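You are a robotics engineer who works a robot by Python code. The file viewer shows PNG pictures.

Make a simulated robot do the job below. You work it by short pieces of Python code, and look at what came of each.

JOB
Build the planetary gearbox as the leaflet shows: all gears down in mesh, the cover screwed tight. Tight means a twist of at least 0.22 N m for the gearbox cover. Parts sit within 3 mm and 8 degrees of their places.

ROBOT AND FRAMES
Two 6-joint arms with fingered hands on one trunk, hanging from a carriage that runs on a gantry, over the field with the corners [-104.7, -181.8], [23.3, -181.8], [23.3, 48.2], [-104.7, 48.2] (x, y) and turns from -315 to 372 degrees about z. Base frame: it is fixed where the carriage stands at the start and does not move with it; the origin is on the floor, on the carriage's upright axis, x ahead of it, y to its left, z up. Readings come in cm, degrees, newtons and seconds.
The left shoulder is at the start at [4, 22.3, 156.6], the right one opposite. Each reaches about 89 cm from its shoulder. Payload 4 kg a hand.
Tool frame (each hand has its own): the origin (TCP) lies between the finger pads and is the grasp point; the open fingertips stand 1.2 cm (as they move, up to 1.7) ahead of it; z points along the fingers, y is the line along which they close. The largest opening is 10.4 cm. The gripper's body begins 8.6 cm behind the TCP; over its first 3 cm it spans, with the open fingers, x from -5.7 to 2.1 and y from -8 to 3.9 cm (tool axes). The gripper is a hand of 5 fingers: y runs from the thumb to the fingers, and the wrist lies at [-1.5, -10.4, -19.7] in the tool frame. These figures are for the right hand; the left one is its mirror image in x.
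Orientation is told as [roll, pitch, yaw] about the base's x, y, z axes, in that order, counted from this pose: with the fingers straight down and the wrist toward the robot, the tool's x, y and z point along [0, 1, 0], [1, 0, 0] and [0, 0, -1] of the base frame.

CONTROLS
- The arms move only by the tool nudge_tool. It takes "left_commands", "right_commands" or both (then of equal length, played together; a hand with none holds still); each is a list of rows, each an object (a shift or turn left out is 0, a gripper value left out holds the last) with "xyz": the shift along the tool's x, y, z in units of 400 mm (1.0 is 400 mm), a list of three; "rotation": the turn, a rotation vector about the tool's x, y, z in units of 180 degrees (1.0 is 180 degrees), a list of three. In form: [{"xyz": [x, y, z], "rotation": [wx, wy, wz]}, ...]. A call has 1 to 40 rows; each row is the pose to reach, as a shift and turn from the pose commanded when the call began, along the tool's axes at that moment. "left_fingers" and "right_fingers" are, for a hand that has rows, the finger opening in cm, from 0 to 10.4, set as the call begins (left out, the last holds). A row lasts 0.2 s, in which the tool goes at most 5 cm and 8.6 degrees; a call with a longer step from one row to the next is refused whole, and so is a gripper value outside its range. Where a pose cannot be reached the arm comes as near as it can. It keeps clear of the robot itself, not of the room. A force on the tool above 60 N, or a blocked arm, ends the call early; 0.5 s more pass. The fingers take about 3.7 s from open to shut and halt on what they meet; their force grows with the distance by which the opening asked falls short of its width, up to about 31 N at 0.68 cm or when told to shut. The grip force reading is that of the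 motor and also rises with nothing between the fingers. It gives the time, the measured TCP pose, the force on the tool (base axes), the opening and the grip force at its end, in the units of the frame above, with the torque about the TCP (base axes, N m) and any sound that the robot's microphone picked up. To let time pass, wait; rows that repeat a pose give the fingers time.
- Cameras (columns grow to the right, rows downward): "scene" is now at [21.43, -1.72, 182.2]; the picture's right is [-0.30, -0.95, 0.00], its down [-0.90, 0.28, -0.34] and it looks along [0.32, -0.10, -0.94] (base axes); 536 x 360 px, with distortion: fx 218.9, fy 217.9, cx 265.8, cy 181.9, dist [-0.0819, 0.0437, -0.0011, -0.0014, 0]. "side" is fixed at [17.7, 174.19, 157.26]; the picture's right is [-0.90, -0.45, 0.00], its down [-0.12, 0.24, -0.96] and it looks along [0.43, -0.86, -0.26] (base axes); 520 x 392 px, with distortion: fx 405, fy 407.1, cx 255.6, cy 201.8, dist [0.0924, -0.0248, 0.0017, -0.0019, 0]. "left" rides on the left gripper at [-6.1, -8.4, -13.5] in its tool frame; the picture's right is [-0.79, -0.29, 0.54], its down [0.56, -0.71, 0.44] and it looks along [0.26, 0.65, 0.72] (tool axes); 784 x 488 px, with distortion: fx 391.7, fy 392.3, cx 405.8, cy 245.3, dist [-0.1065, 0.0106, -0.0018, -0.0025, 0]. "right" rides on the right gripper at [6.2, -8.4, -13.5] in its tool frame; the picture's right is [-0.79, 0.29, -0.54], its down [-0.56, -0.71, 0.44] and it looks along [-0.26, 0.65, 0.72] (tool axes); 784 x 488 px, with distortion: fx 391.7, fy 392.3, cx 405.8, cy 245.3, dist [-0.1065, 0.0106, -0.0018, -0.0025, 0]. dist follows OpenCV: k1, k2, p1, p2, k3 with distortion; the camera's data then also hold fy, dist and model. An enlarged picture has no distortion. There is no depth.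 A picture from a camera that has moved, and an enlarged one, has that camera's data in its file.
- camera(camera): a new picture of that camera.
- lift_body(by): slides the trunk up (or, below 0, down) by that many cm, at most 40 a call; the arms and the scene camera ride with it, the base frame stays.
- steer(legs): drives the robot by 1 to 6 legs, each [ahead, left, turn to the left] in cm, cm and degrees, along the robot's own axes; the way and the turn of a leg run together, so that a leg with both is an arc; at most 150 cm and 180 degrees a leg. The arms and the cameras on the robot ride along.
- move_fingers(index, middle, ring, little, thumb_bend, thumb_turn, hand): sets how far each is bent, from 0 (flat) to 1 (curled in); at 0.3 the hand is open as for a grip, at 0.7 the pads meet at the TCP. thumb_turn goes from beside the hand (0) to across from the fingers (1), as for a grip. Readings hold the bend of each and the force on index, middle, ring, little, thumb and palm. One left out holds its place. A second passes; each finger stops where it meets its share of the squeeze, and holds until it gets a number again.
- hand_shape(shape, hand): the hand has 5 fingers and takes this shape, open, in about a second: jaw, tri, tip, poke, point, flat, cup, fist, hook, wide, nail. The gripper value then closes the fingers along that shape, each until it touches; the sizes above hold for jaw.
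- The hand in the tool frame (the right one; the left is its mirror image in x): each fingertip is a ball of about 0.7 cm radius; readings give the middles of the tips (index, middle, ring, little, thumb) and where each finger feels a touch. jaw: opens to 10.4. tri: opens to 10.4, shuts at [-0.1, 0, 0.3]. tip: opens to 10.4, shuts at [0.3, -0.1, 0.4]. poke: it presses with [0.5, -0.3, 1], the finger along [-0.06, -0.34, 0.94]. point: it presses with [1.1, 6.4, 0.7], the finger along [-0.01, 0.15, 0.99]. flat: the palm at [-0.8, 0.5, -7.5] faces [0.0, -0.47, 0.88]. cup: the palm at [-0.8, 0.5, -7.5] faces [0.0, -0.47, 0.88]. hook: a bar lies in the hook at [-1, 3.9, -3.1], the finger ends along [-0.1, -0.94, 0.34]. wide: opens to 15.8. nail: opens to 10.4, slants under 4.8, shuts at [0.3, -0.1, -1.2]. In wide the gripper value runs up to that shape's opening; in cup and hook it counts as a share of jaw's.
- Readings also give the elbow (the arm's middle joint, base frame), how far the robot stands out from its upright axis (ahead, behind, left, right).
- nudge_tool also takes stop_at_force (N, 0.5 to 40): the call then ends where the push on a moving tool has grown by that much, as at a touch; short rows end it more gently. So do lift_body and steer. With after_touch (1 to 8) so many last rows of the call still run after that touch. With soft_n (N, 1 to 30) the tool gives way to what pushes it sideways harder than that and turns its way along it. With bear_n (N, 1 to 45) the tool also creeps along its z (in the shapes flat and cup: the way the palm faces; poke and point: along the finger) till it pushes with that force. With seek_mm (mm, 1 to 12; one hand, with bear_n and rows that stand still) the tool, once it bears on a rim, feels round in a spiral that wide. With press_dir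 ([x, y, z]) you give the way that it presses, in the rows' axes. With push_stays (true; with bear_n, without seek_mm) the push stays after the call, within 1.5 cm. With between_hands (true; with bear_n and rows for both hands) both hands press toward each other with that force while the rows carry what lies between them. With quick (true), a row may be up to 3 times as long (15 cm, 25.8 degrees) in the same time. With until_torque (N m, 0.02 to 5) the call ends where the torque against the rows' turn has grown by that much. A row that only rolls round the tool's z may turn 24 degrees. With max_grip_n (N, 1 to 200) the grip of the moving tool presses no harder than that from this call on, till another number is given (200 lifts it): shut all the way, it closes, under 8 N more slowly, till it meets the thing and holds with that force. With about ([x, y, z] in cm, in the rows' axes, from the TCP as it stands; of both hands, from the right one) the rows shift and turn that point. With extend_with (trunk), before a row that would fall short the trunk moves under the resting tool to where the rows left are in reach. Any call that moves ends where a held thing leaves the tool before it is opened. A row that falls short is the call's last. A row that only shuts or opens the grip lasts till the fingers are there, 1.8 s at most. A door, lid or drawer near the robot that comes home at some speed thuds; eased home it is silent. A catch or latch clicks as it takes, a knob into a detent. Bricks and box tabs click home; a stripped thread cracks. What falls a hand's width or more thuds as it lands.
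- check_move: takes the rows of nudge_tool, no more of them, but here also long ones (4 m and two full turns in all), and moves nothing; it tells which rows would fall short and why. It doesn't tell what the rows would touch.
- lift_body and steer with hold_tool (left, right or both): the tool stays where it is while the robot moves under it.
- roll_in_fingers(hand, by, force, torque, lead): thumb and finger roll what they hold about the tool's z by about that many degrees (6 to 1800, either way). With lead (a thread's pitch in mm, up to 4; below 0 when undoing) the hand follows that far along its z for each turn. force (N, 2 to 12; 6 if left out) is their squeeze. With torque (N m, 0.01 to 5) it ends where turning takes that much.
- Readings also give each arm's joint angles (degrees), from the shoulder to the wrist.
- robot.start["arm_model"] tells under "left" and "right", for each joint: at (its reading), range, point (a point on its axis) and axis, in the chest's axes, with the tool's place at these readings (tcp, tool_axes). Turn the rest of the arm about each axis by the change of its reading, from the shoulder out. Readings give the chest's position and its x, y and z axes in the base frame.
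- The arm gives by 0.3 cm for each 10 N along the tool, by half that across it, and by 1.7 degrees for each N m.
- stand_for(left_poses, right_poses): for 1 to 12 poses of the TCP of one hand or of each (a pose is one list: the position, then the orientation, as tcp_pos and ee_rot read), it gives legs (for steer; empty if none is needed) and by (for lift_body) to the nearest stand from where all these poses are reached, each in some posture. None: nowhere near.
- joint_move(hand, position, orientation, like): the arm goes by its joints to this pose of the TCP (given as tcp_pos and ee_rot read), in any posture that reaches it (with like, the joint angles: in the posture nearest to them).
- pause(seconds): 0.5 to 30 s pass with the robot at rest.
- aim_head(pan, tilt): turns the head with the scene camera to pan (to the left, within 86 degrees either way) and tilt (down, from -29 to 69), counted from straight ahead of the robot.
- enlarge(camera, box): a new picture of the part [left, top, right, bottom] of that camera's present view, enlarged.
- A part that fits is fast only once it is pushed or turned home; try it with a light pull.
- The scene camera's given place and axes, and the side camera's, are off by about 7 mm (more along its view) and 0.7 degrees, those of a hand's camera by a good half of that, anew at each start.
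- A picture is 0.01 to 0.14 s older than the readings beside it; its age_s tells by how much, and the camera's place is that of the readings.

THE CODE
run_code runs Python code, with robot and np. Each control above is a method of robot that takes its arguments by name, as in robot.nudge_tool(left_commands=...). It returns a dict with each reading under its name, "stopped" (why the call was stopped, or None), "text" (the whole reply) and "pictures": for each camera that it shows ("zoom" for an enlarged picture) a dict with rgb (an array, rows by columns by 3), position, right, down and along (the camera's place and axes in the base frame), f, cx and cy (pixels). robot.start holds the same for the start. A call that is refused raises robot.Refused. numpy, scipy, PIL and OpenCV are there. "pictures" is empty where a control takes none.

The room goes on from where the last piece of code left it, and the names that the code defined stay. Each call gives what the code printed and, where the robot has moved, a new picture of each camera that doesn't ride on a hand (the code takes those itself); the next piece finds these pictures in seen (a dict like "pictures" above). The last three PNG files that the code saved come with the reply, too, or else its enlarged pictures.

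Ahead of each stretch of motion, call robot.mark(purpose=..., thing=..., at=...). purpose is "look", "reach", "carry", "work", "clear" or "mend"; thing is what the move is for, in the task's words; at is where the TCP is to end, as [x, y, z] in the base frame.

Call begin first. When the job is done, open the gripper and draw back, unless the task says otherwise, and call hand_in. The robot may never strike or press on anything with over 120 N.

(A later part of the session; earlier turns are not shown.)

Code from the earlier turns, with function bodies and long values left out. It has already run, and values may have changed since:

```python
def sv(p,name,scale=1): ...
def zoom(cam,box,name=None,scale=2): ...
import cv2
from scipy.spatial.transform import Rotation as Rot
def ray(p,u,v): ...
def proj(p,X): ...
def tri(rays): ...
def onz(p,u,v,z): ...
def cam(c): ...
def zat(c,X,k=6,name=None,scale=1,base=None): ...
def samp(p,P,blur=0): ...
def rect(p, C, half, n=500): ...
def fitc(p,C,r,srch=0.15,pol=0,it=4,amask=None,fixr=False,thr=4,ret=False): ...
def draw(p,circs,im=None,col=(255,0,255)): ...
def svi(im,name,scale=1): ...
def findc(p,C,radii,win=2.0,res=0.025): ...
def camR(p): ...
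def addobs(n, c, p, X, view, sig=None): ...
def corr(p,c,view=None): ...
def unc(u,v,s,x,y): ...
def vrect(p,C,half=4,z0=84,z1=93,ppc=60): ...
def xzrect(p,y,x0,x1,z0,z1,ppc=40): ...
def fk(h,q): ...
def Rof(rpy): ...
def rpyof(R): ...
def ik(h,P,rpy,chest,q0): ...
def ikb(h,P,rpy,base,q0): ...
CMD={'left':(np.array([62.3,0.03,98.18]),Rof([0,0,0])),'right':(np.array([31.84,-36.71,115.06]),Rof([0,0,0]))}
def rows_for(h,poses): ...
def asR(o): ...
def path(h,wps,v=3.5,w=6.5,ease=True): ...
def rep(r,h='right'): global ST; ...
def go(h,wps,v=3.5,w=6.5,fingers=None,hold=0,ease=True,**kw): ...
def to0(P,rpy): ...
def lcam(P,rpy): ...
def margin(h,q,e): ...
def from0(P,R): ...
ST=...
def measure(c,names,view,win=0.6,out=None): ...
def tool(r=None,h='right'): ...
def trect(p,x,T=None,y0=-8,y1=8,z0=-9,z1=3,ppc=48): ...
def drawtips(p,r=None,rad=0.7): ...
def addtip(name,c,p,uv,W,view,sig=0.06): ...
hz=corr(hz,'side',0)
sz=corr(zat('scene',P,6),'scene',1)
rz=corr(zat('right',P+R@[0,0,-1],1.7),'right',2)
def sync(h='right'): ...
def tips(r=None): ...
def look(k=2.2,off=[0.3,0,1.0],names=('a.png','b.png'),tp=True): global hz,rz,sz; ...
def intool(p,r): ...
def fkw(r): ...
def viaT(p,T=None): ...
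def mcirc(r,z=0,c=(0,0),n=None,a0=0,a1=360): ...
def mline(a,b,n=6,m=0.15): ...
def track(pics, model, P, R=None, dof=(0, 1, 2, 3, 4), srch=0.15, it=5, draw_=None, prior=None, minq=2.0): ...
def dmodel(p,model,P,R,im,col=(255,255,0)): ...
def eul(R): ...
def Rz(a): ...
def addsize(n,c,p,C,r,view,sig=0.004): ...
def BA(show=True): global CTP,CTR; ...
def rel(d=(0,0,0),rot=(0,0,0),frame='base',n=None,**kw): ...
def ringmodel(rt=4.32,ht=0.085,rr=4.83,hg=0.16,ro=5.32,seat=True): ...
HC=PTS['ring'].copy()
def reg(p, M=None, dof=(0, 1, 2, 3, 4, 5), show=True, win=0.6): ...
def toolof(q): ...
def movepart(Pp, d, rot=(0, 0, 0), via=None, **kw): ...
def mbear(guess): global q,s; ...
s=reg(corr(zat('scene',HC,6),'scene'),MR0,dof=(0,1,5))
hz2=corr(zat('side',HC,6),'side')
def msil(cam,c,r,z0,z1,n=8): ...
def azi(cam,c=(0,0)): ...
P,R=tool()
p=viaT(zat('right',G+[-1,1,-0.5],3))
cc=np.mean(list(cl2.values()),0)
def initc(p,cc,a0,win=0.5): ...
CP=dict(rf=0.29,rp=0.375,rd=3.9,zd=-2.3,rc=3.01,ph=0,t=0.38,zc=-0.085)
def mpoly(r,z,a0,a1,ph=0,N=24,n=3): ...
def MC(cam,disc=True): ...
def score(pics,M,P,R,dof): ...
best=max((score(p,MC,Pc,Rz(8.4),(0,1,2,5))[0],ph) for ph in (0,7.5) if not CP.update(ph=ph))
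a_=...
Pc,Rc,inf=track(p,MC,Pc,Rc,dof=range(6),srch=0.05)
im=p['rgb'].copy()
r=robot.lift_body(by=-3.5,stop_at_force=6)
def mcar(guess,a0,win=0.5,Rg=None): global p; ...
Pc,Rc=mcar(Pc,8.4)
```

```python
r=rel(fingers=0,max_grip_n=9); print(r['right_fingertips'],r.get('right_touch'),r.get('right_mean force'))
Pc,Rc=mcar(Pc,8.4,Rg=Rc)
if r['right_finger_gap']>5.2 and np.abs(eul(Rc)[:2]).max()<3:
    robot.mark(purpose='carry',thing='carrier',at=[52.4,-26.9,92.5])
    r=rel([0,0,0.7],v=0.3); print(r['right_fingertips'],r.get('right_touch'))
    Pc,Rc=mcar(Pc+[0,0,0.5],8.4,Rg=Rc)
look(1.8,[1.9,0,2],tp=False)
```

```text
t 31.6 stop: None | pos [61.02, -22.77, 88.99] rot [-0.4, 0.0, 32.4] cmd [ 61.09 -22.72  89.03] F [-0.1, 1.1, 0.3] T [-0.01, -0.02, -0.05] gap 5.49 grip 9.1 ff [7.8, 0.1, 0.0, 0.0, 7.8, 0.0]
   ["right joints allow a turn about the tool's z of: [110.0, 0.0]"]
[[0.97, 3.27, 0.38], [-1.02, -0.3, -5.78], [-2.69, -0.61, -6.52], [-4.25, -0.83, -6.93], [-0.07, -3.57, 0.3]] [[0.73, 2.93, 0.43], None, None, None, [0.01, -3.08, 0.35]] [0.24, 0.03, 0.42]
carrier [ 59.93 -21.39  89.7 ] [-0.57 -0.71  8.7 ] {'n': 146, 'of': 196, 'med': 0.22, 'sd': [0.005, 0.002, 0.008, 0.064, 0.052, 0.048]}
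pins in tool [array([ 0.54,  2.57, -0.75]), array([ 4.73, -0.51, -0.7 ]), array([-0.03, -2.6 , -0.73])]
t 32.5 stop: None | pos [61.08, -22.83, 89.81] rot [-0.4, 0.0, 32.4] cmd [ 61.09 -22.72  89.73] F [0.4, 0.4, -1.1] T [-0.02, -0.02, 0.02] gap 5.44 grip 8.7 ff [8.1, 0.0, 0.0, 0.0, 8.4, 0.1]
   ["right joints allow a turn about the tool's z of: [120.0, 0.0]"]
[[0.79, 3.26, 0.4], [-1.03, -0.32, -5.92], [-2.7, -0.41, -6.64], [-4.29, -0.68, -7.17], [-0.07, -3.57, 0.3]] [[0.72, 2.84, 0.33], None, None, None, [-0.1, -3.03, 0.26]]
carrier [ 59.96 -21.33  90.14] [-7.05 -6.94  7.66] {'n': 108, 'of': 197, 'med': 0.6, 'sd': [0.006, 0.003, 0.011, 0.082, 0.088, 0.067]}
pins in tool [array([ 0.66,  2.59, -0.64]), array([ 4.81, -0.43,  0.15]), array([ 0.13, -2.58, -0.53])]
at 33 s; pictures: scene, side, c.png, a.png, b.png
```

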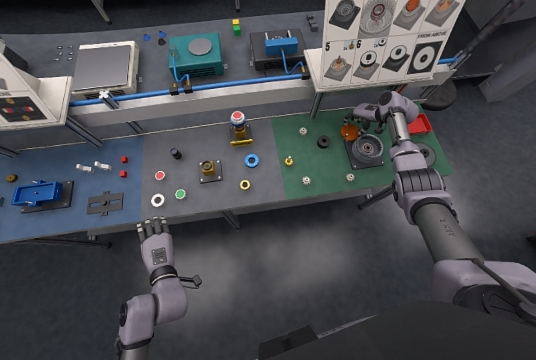

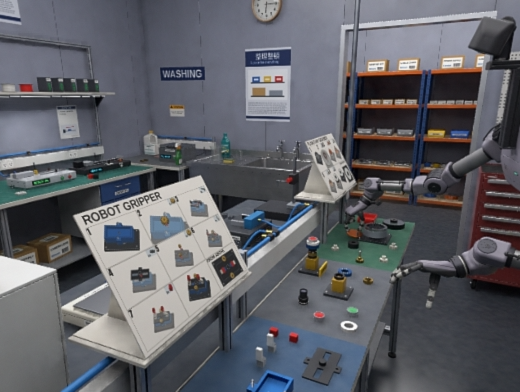

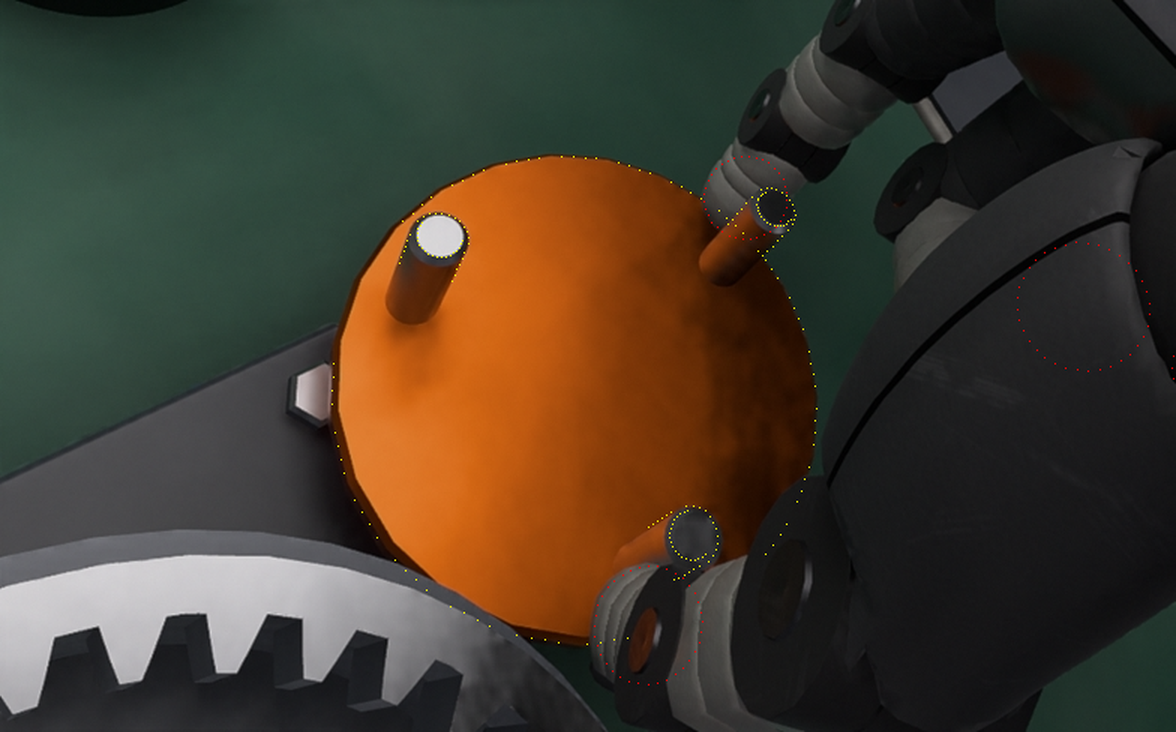

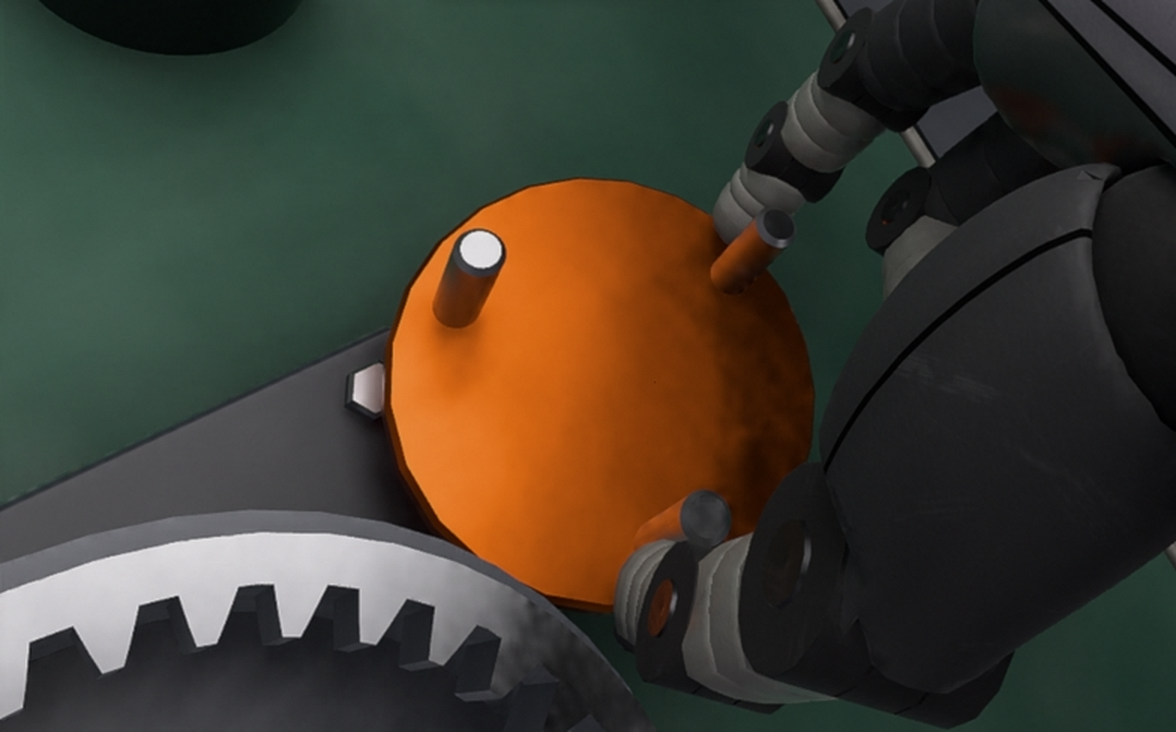

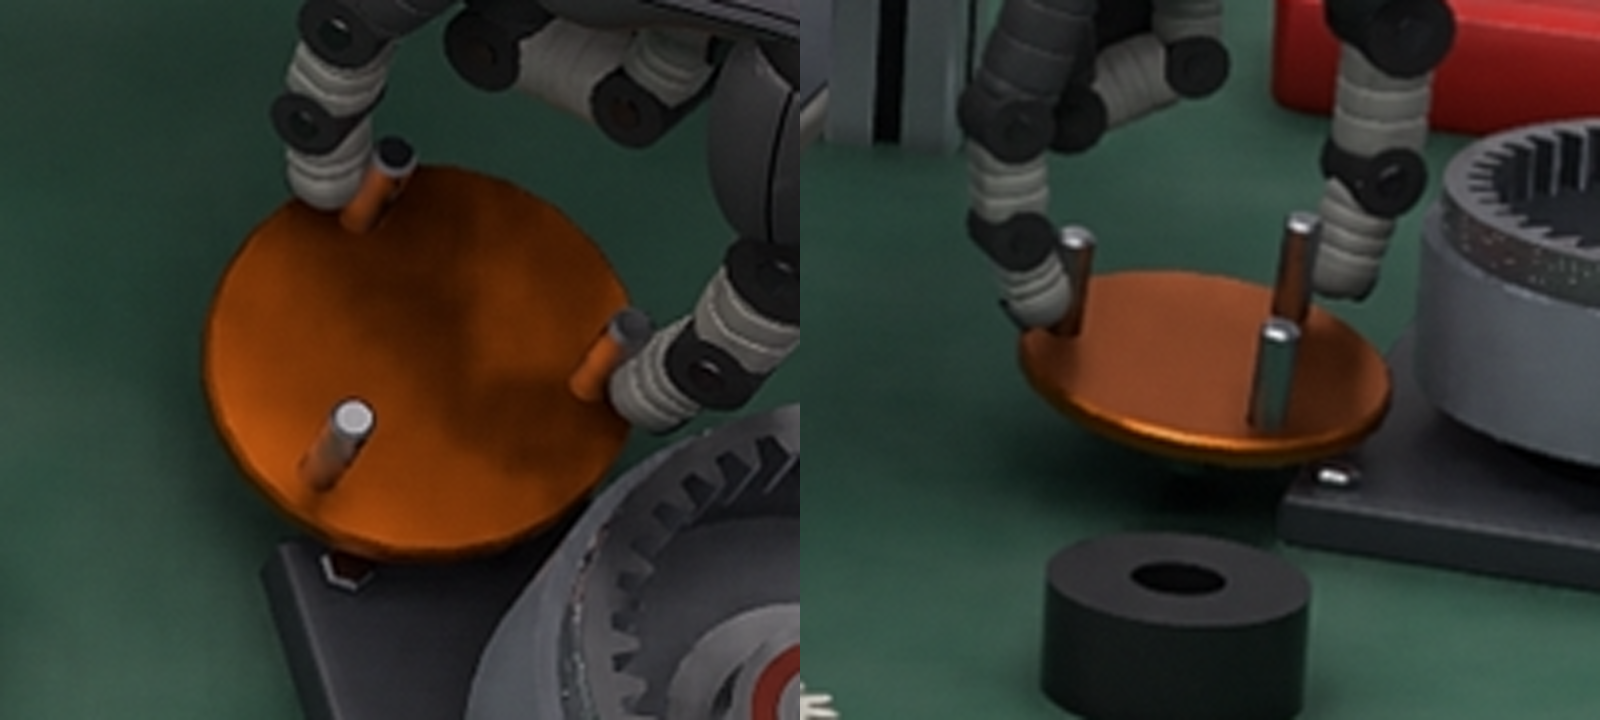

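```python
def mcar2(Pc,Rc,pics=None,angs=np.arange(-12,25,3)):
    # search the swing about the pinched chord
    global p
    P,R=tool(); p=viaT(zat('right',Pc+[0,0,-1.3],2.0,base=viaT(cam('right')))) if pics is None else pics
    B=Pc+Rc@[3,0,-1.05]; C=Pc+Rc@Rz(240)@[3,0,-1.05]; u=(C-B)/np.linalg.norm(B-C); best=None
    for a in angs:
        Q=Rot.from_rotvec(u*np.radians(a)).as_matrix(); x=track(p,MC,B+Q@(Pc-B),Q@Rc,dof=range(6),srch=0.2,it=4)
        if best is None or x[2]['n']>best[2]['n']: best=x
    Pc,Rc,inf=track(p,MC,best[0],best[1],dof=range(6),srch=0.06,it=2); print('carrier',Pc,eul(Rc),'tilt',np.degrees(np.arccos(Rc[2,2])).round(1),inf,'shaft end',Pc+Rc@[0,0,-4.8])
    print('pins in tool',[R.T@(Pc+Rc@Rz(120*k)@[3,0,0]-P) for k in range(3)])
    im=drawtips(p); dmodel(p,MC,Pc,Rc,im); svi(im,'c.png',1.5); return Pc,Rc
mcar2(Pc,Rc,viaT(rz))
Pc,Rc=mcar2(Pc,Rc)
look(1.8,[1.9,0,2],tp=False)
```

```text
carrier [ 59.93 -21.33  90.2 ] [-6.99 -6.55  8.03] tilt 9.6 {'n': 123, 'of': 198, 'med': 0.47, 'sd': [0.007, 0.004, 0.013, 0.094, 0.104, 0.072]} shaft end [ 60.48 -21.91  85.47]
pins in tool [array([ 0.68,  2.57, -0.68]), array([ 4.82, -0.47,  0.07]), array([ 0.13, -2.6 , -0.6 ])]
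carrier [ 59.89 -21.34  90.28] [-6.88 -6.11  8.16] tilt 9.2 {'n': 139, 'of': 198, 'med': 0.38, 'sd': [0.006, 0.003, 0.011, 0.088, 0.078, 0.056]} shaft end [ 60.41 -21.92  85.54]
pins in tool [array([ 0.69,  2.53, -0.74]), array([ 4.83, -0.52, -0.03]), array([ 0.13, -2.63, -0.69])]
at 33 s; pictures: c.png, a.png, b.png
```

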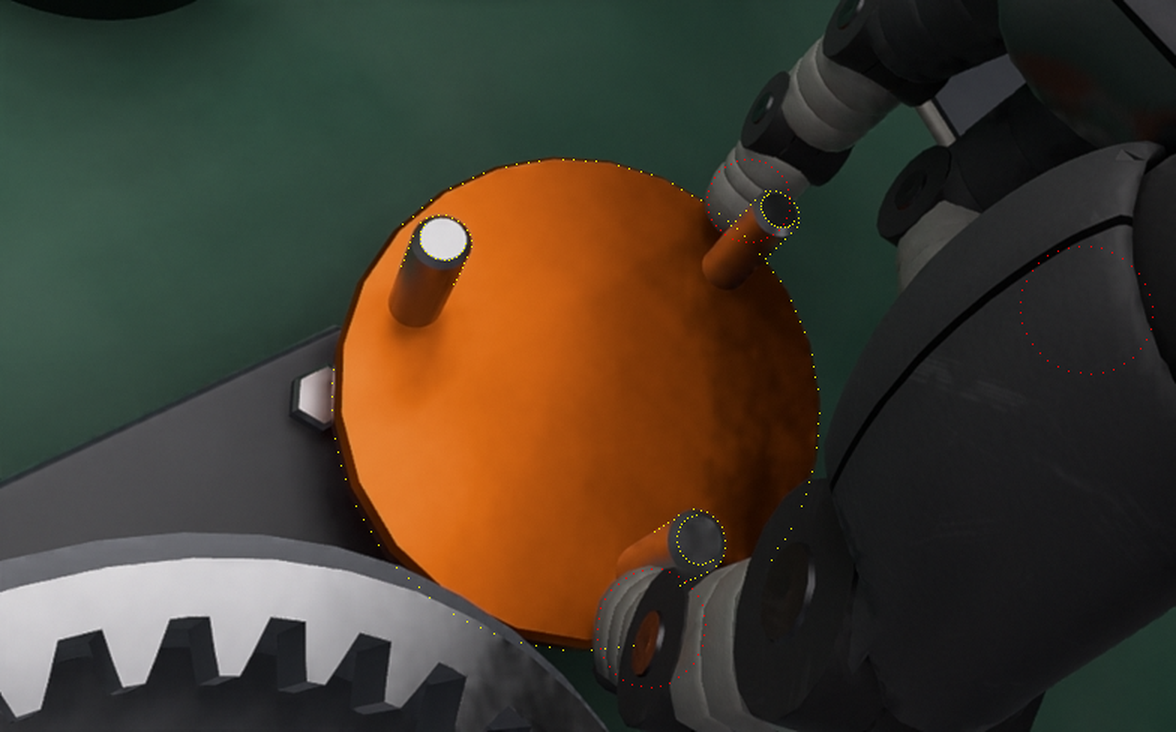

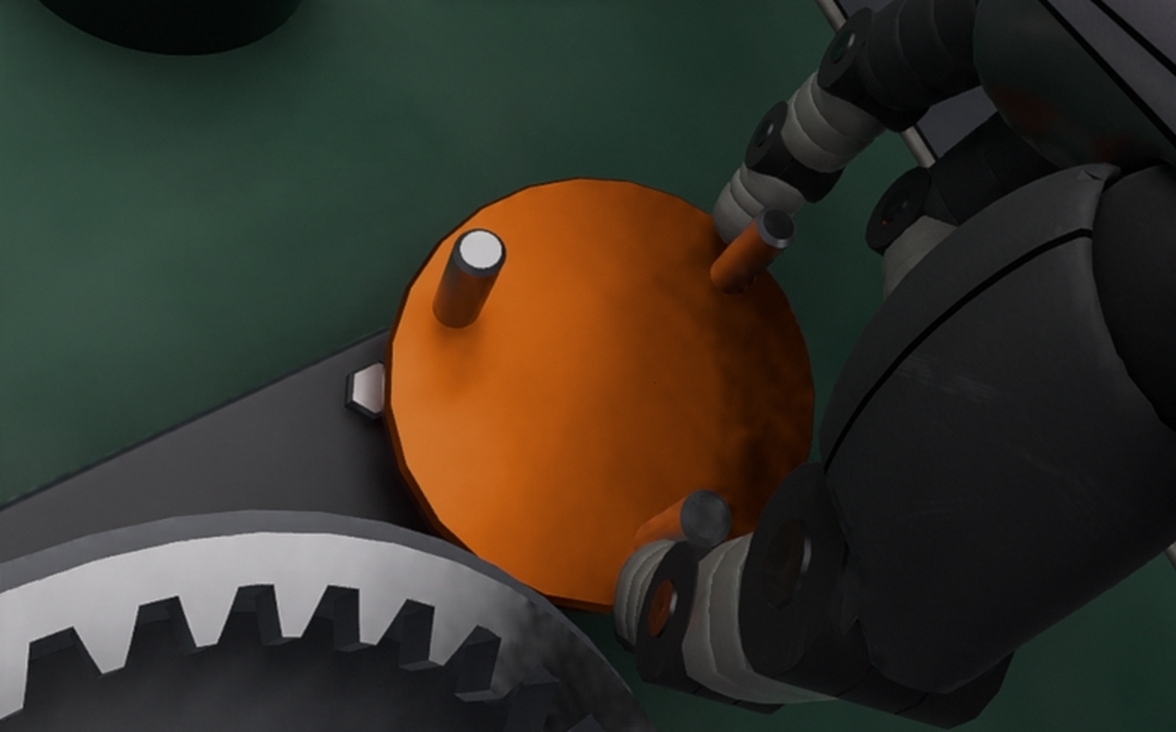

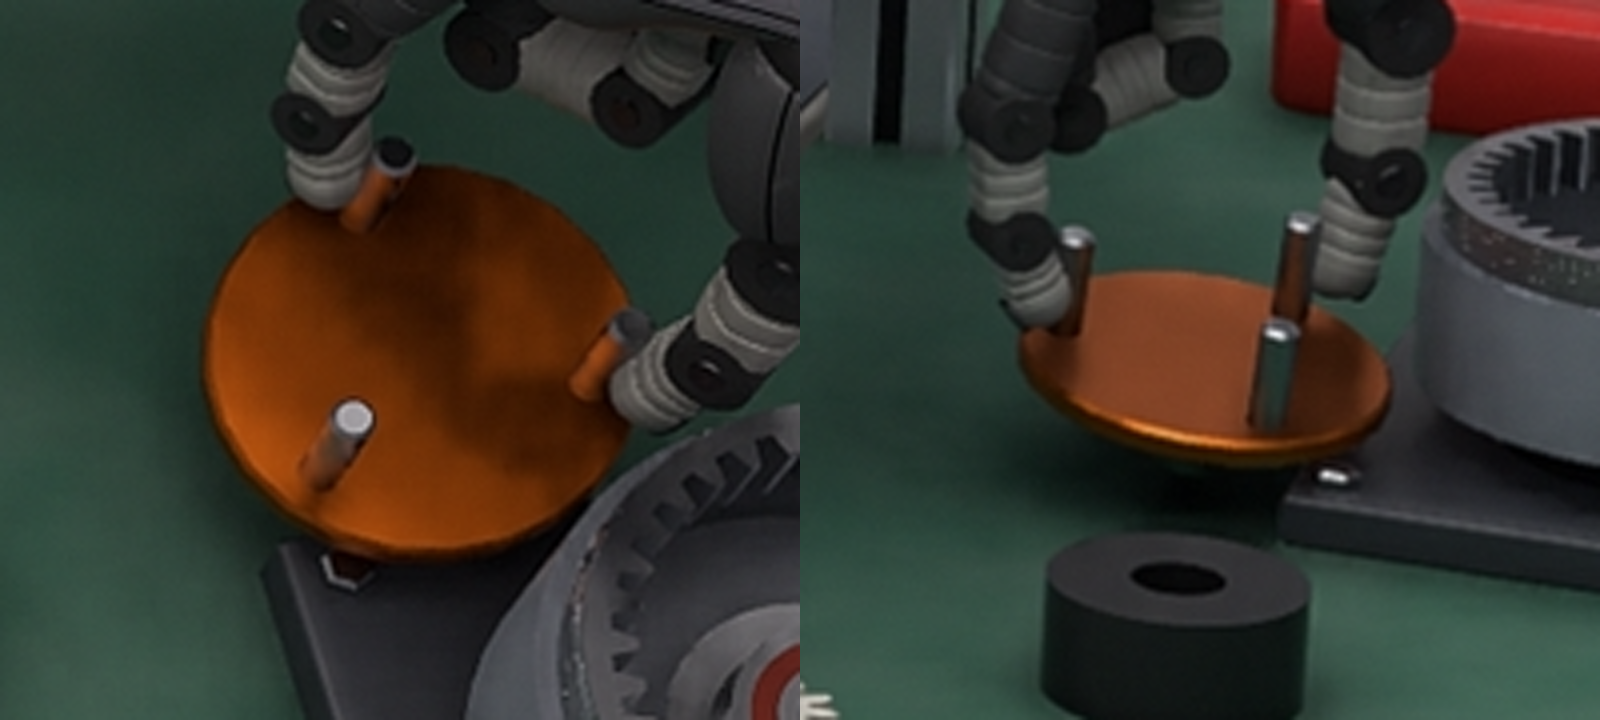

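```python
def fitcar(pics,Pc,Rc,n=10,dp=0.12,da=2.5,M=None,dof=range(6)):
    M=M or MC; rng=np.random.default_rng(1); best=track(pics,M,Pc,Rc,dof=dof,srch=0.12,it=4)
    for i in range(n):
        x=track(pics,M,best[0]+rng.normal(0,dp,3),Rot.from_rotvec(np.radians(rng.normal(0,da,3)*[1,1,.3])).as_matrix()@best[1],dof=dof,srch=0.2,it=4)
        if x[2]['n']-20*x[2]['med']>best[2]['n']-20*best[2]['med']: best=x
    return track(pics,M,best[0],best[1],dof=dof,srch=0.06,it=2)
def showcar(p,Pc,Rc,inf):
    P,R=tool(); print('carrier',Pc,eul(Rc),'tilt',np.degrees(np.arccos(Rc[2,2])).round(1),inf,'shaft end',Pc+Rc@[0,0,-4.8])
    print('pins in tool',[R.T@(Pc+Rc@Rz(120*k)@[3,0,0]-P) for k in range(3)])
    im=drawtips(p); dmodel(p,MC,Pc,Rc,im); svi(im,'c.png',1.5)
Pc,Rc,inf=fitcar(p,Pc,Rc); showcar(p,Pc,Rc,inf)
x=fitcar([sz,hz],Pc,Rc,4); print(x[0],eul(x[1]),x[2],x[0]+x[1]@[0,0,-4.8])
r=rep(robot.pause(seconds=1.5)); print(r['right_mean force'],r['right_touch'])
p=viaT(zat('right',Pc+[0,0,-1.3],2.0,base=viaT(cam('right'))))
Pc,Rc,inf=fitcar(p,Pc,Rc); showcar(p,Pc,Rc,inf)
```

```text
carrier [ 59.89 -21.34  90.28] [-6.88 -6.11  8.16] tilt 9.2 {'n': 139, 'of': 198, 'med': 0.38, 'sd': [0.006, 0.003, 0.011, 0.088, 0.078, 0.056]} shaft end [ 60.41 -21.92  85.54]
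pins in tool [array([ 0.69,  2.53, -0.74]), array([ 4.83, -0.52, -0.03]), array([ 0.13, -2.63, -0.69])]
[ 59.89 -21.35  90.09] [-7.27 -6.14  8.15] {'n': 239, 'of': 432, 'med': 0.61, 'sd': [0.01, 0.014, 0.014, 0.17, 0.175, 0.152]} [ 60.4  -21.95  85.36]
t 34.0 stop: None | pos [61.09, -22.82, 89.79] rot [-0.3, 0.0, 32.4] cmd [ 61.09 -22.72  89.73] F [0.0, -0.8, -1.7] T [-0.03, -0.02, 0.0] gap 5.49 grip 8.9 ff [8.1, 0.0, 0.1, 0.1, 8.5, 0.1]
[-0.15, 0.18, -1.03] [[0.71, 2.95, 0.43], None, None, None, [0.11, -3.11, 0.22]]
carrier [ 59.9  -21.28  90.26] [-6.84 -6.07  7.13] tilt 9.1 {'n': 134, 'of': 195, 'med': 0.35, 'sd': [0.007, 0.003, 0.012, 0.087, 0.082, 0.056]} shaft end [ 60.41 -21.85  85.52]
pins in tool [array([ 0.69,  2.54, -0.74]), array([ 4.89, -0.44, -0.02]), array([ 0.22, -2.64, -0.68])]
at 34 s; pictures: scene, side, c.png
```

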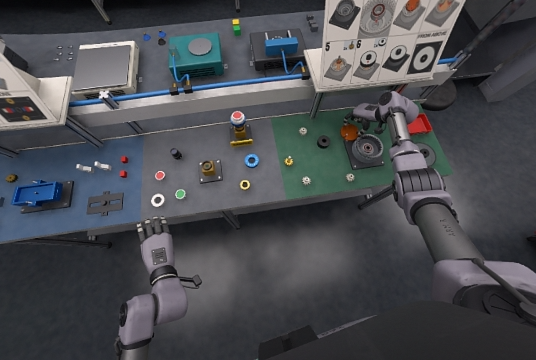

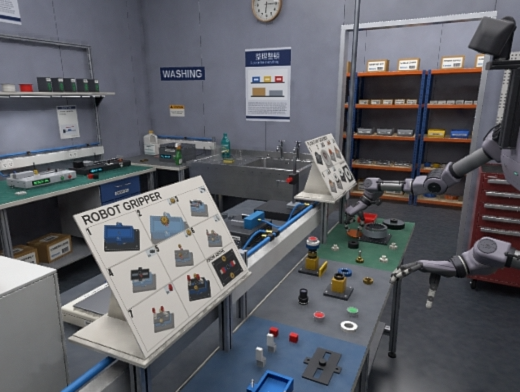

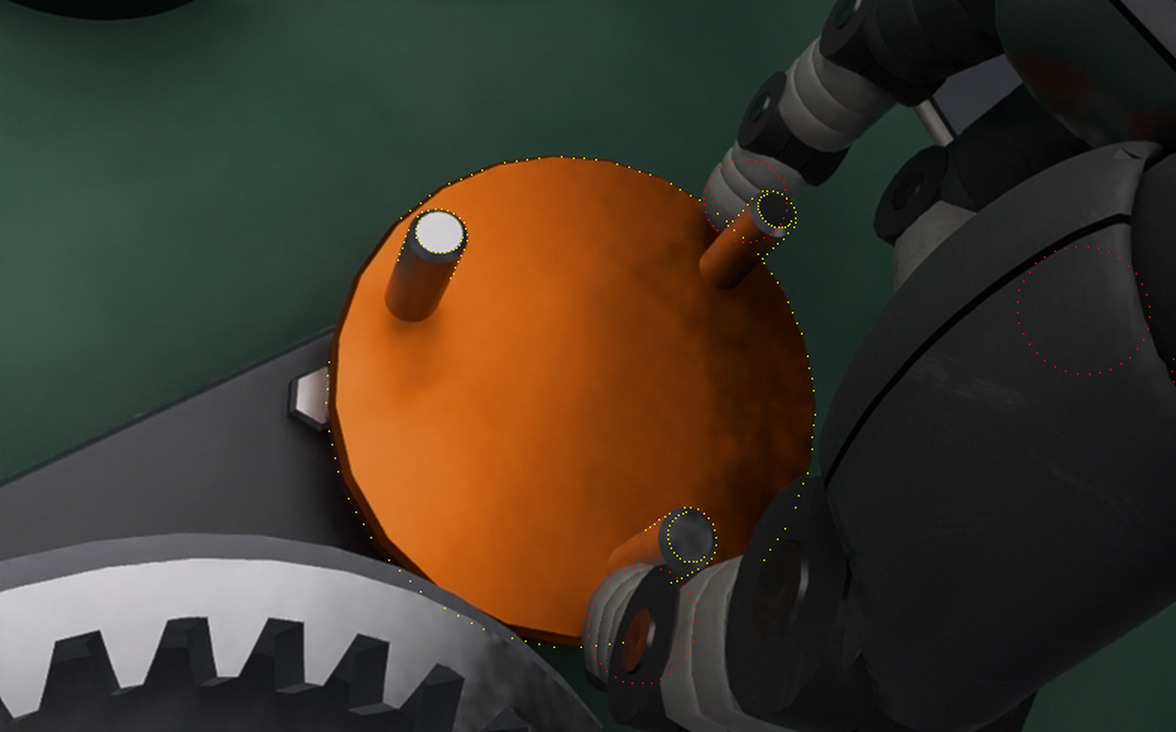

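```python
r=rel(fingers=0,max_grip_n=13); print(r['right_fingertips'],r.get('right_touch'),r.get('right_mean force'))
p=viaT(zat('right',Pc+[0,0,-1.3],2.0,base=viaT(cam('right'))))
Pc,Rc,inf=fitcar(p,Pc,Rc,2); showcar(p,Pc,Rc,inf)
def toolfor(Pp,Rp,Pt,Rt,T=None):
    P,R=T or tool(); Q=Rt@Rp.T; return Pt+Q@(P-Pp),Q@R
for spin in (30,26,20,0):
    for z in (4.3,1.5):
        T,RT=toolfor(Pc,Rc,HC+[0,0,z],Rz(spin)); print(spin,z,T,rpyof(RT),ikb('right',T,rpyof(RT),(-5,19.1,9,140.6),ST['right_joint angles']),robot.check_move(right_commands=rows_for('right',[(T,RT)]))['text'][:110])
```

```text
t 34.9 stop: stopped in row 1 (right hand): the held thing left the tool; the commanded pose is now the measured one | pos [61.2, -22.86, 89.85] rot [-0.3, 0.0, 32.4] cmd [ 61.2  -22.86  89.85] F [0.0, 0.4, 0.8] T [0.01, -0.01, -0.02] gap 2.41 grip 7.6 ff [1.7, 0.0, 0.0, 0.0, 1.9, 0.0]
   ["right joints allow a turn about the tool's z of: [120.0, 0.0]", 'stopped in row 1 (right hand): the held thing left the tool; the commanded pose is now the measured one']
[[0.61, 0.71, 0.01], [-1.03, -0.32, -5.92], [-2.7, -0.41, -6.64], [-4.29, -0.68, -7.17], [0.1, -1.03, -0.07]] [[0.28, 0.3, 0.25], None, None, None, [-0.09, -0.27, 0.03]] [-0.36, -0.21, -0.15]
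carrier [ 59.74 -21.12  91.  ] [-1.86 -0.01  6.6 ] tilt 1.9 {'n': 50, 'of': 92, 'med': 0.53, 'sd': [0.009, 0.006, 0.018, 0.23, 0.144, 0.149]} shaft end [ 59.74 -21.27  86.2 ]
pins in tool [array([ 0.94,  2.4 , -1.14]), array([ 5.24, -0.52, -1.1 ]), array([ 0.56, -2.78, -1.24])]
30 4.3 [ 52.82 -26.81  94.52] [ 1.28 -0.99 55.79] (array([ 25.52,  43.41,   0.  ,  58.45,  74.37, -78.68, -70.7 ]), np.float64(1.9701461561349008e-12)) every row is in reach
right fingertips at the last pose, as now bent (base frame): [[52.6, -25.7, 94.5], [53.4
30 1.5 [ 52.82 -26.81  91.72] [ 1.28 -0.99 55.79] (array([ 28.18,  40.91,   0.  ,  50.95,  72.43, -77.11, -76.12]), np.float64(5.937181015967836e-12)) every row is in reach
right fingertips at the last pose, as now bent (base frame): [[52.6, -25.7, 91.7], [53.4
26 4.3 [ 52.75 -26.95  94.52] [ 1.28 -0.99 51.79] (array([ 22.61,  44.33,   0.  ,  61.9 ,  74.94, -75.48, -65.67]), np.float64(1.8204399643421622e-13)) every row is in reach
right fingertips at the last pose, as now bent (base frame): [[52.6, -25.9, 94.5], [53.2
26 1.5 [ 52.75 -26.95  91.72] [ 1.28 -0.99 51.79] (array([ 24.94,  41.76,   0.  ,  55.08,  73.26, -74.09, -70.77]), np.float64(3.970508679707585e-14)) every row is in reach
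right fingertips at the last pose, as now bent (base frame): [[52.6, -25.9, 91.7], [53.2
20 4.3 [ 52.62 -27.15  94.52] [ 1.28 -0.99 45.79] (array([ 18.5 ,  45.58,   0.  ,  66.67,  74.92, -70.63, -58.01]), np.float64(3.951280343995823e-14)) every row is in reach
right fingertips at the last pose, as now bent (base frame): [[52.5, -26.1, 94.5], [53.0
20 1.5 [ 52.62 -27.15  91.72] [ 1.28 -0.99 45.79] (array([ 20.51,  42.89,   0.  ,  60.56,  73.52, -69.42, -62.8 ]), np.float64(4.052111116751305e-14)) every row is in reach
right fingertips at the last pose, as now bent (base frame): [[52.5, -26.1, 91.7], [53.0
0 4.3 [ 52.06 -27.69  94.52] [ 1.28 -0.99 25.79] (array([  6.87,  48.09,   0.  ,  79.68,  66.62, -56.37, -29.83]), np.float64(6.440253440351637e-12)) every row is in reach
right fingertips at the last pose, as now bent (base frame): [[52.3, -26.7, 94.5], [52.0
0 1.5 [ 52.06 -27.69  91.72] [ 1.28 -0.99 25.79] (array([  8.54,  44.92,   0.  ,  74.73,  65.75, -55.27, -34.27]), np.float64(8.84663572661887e-13)) every row is in reach
right fingertips at the last pose, as now bent (base frame): [[52.3, -26.7, 91.7], [52.0
at 35 s; pictures: scene, side, c.png
```

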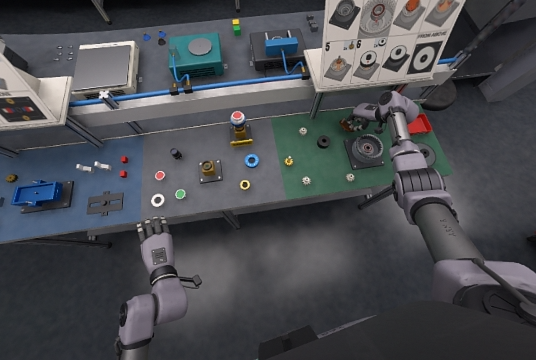

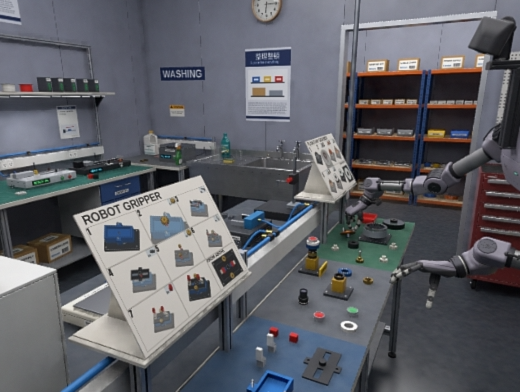

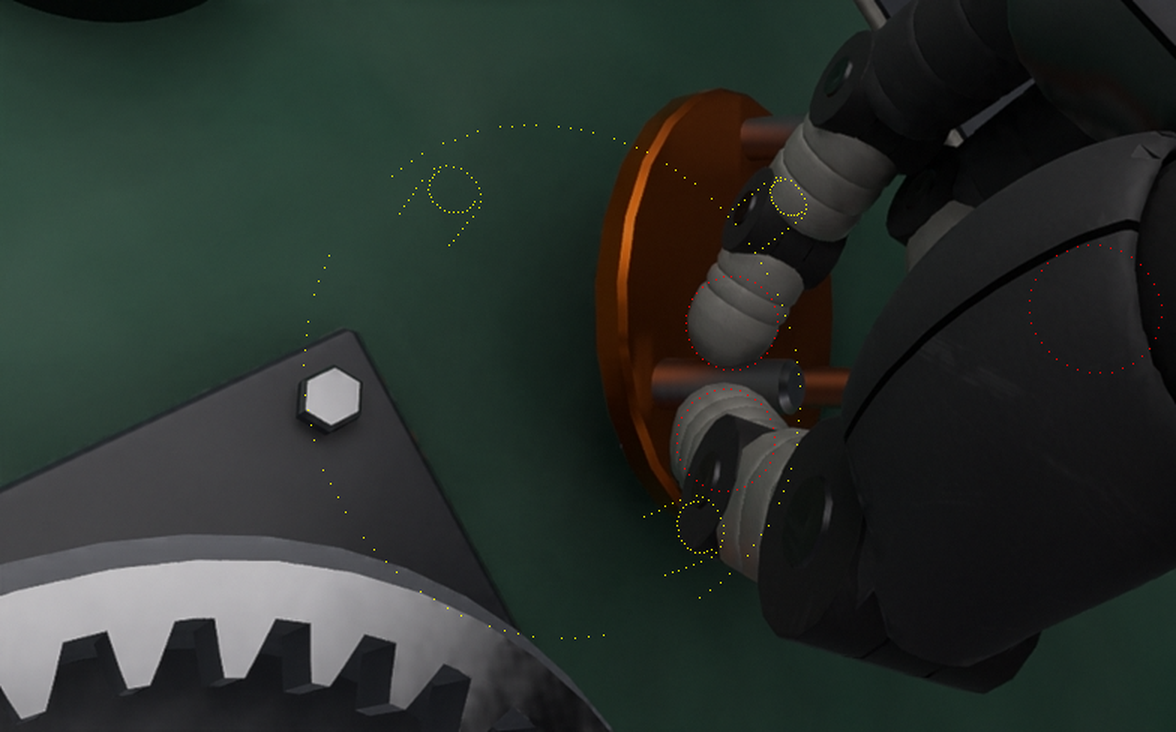

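```python
r=rep(robot.pause(seconds=0.5)); print(r['right_fingertips'],r['right_mean force'],r.get('right_touch'))
look(2.0,[0,1,2.5],tp=False)
```

```text
t 35.4 stop: None | pos [61.19, -22.87, 89.84] rot [-0.3, 0.0, 32.4] cmd [ 61.2  -22.86  89.85] F [-0.4, 0.6, 0.7] T [-0.04, 0.0, 0.0] gap 1.43 grip 5.7 ff [0.6, 0.0, 0.0, 0.0, 1.0, 0.0]
[[0.5, 0.81, 0.2], [-1.03, -0.32, -5.92], [-2.7, -0.41, -6.64], [-4.29, -0.68, -7.17], [0.13, -1.06, 0.19]] [-0.2, 0.15, 0.99] [[0.32, 0.35, 0.44], None, None, None, [-0.04, -0.38, 0.24]]
at 35 s; pictures: scene, side, a.png, b.png
```

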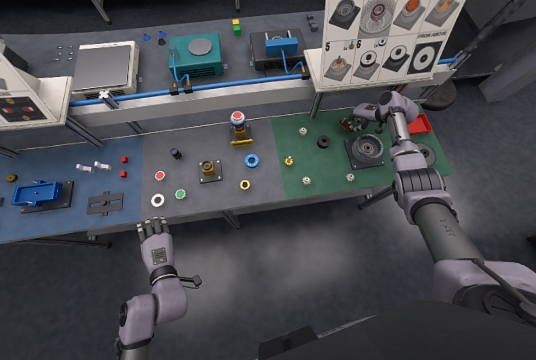

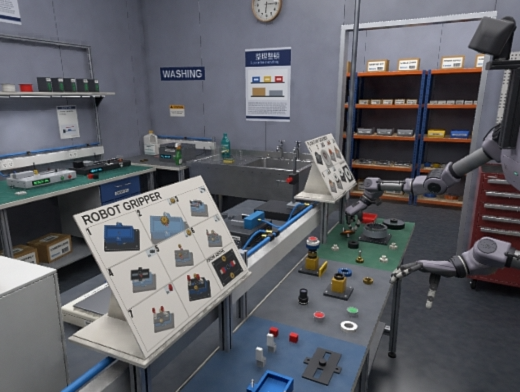

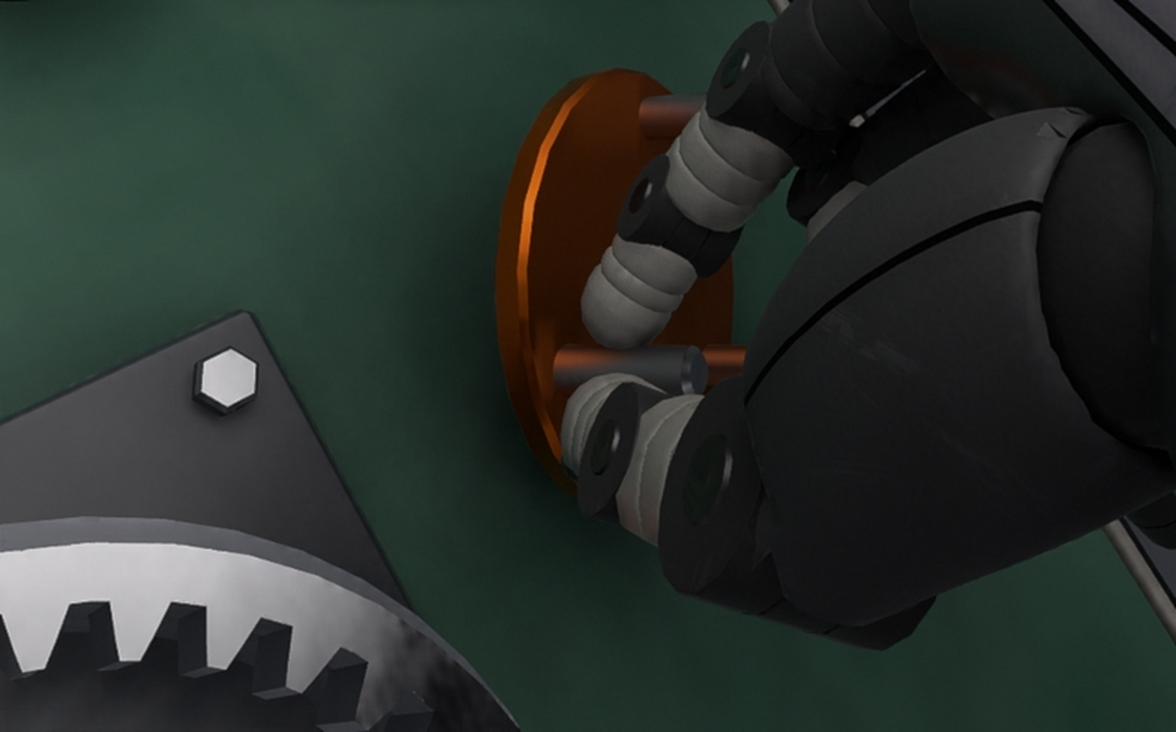

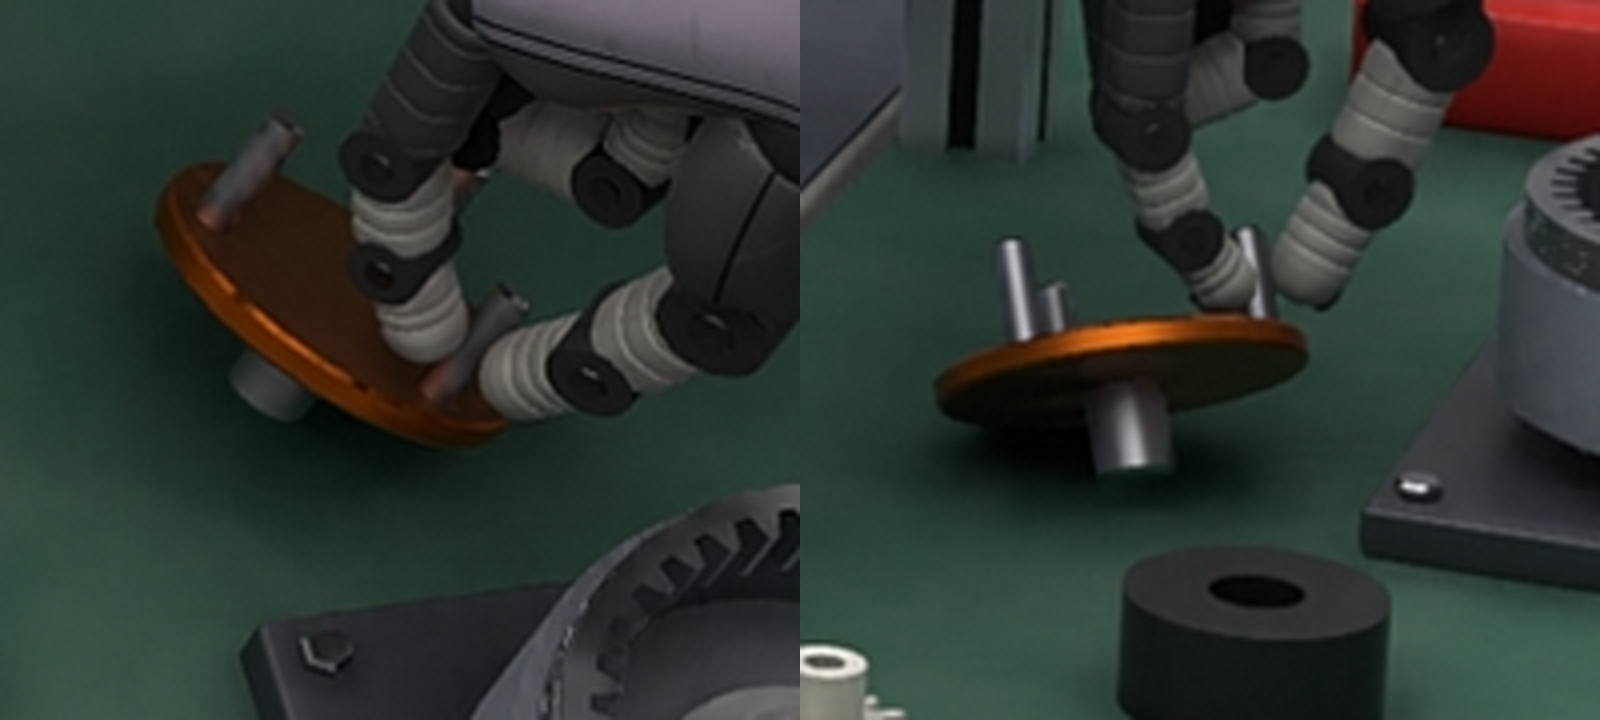

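```python
P,R=tool(); X=P+R@[0,1,2.5]
def crop0(p,X):
    u,v=proj(p,X)[0].round().astype(int); im=p['rgb']; return (np.clip(u,100,im.shape[1]-100)-100)*4,(np.clip(v,90,im.shape[0]-90)-90)*4
def t2(a,b): return tri([ray(sz,*unc(*a,4,*crop0(sz,X))),ray(hz,*unc(b[0]-800,b[1],4,*crop0(hz,X)))])
h1,e1=t2((515,298),(1247,230)); h2,e2=t2((288,125),(1012,240)); h3,e3=t2((484,168),(1053,286)); print(h1,e1,h2,e2,h3,e3,np.linalg.norm(h1-h2),np.linalg.norm(h1-h3),np.linalg.norm(h3-h2))
c=(h1+h2+h3)/3; n=np.cross(h3-h1,h2-h1); n/=np.linalg.norm(n); n*=np.sign(n[2]); e=h1-c; e-=n*(e@n); e/=np.linalg.norm(e); Rg=np.stack([e,np.cross(n,e),n],1)
def MC2(cam): return np.vstack([MC(cam),msil(cam,(0,0),0.84,-4.0,-4.7,6)]+[msil(cam,(Rz(120*k)@[3.01,0,0])[:2],0.39,-1.3,-2.1,5) for k in range(3)])
Ps,Rs,inf=fitcar([sz,hz],c,Rg,10,M=MC2); print(Ps,Rs[:,2],np.degrees(np.arccos(Rs[2,2])),np.degrees(np.arctan2(Rs[1,2],Rs[0,2])),inf,'shaft end',Ps+Rs@[0,0,-4.8],'disc centre',Ps+Rs@[0,0,-2.62])
p=viaT(rz); Pc,Rc,inf=fitcar(p,Ps+[0,0.1,0.15],Rs,6,M=MC2,dof=(0,1,2)); print(Pc,inf,'disc centre in tool',R.T@(Pc+Rc@[0,0,-2.62]-P))
def crops(pics,X,fn,w=100,h=90):
    o=[]
    for p in pics:
        im=p['rgb'].copy(); u,v=proj(p,X)[0].round().astype(int); u=np.clip(u,w,im.shape[1]-w); v=np.clip(v,h,im.shape[0]-h)
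        q=dict(p); q['rgb']=cv2.resize(im[v-h:v+h,u-w:u+w],None,fx=4,fy=4,interpolation=cv2.INTER_CUBIC); q['f']=p['f']*4; q['cx']=(p['cx']-(u-w)+0.5)*4-0.5; q['cy']=(p['cy']-(v-h)+0.5)*4-0.5
        if fn: fn(q,q['rgb'])
        o.append(q['rgb'])
    return np.hstack(o)
svi(crops([sz,hz],X,lambda q,im:dmodel(q,MC2,Ps,Rs,im)),'b.png'); im=p['rgb'].copy(); svi(dmodel(p,MC2,Pc,Rc,im),'a.png',1.5)
```

```text
[ 61.44 -23.27  90.03] [0.0, 0.0] [ 65.62 -20.18  90.12] [0.02, 0.02] [ 65.85 -25.    87.54] [0.05, 0.05] 5.194418679301846 5.344904966491849 5.464549736335571
[ 64.42 -22.84  89.15] [ 0.32 -0.44  0.84] 32.84432409262901 -54.0683557510319 {'n': 217, 'of': 481, 'med': 0.82, 'sd': [0.011, 0.012, 0.013, 0.145, 0.158, 0.19]} shaft end [ 62.89 -20.74  85.12] disc centre [ 63.58 -21.69  86.95]
[ 64.51 -22.72  89.27] {'n': 62, 'of': 149, 'med': 0.92, 'sd': [0.017, 0.005, 0.025]} disc centre in tool [-0.23  2.68  2.77]
at 35 s; pictures: b.png, a.png
```

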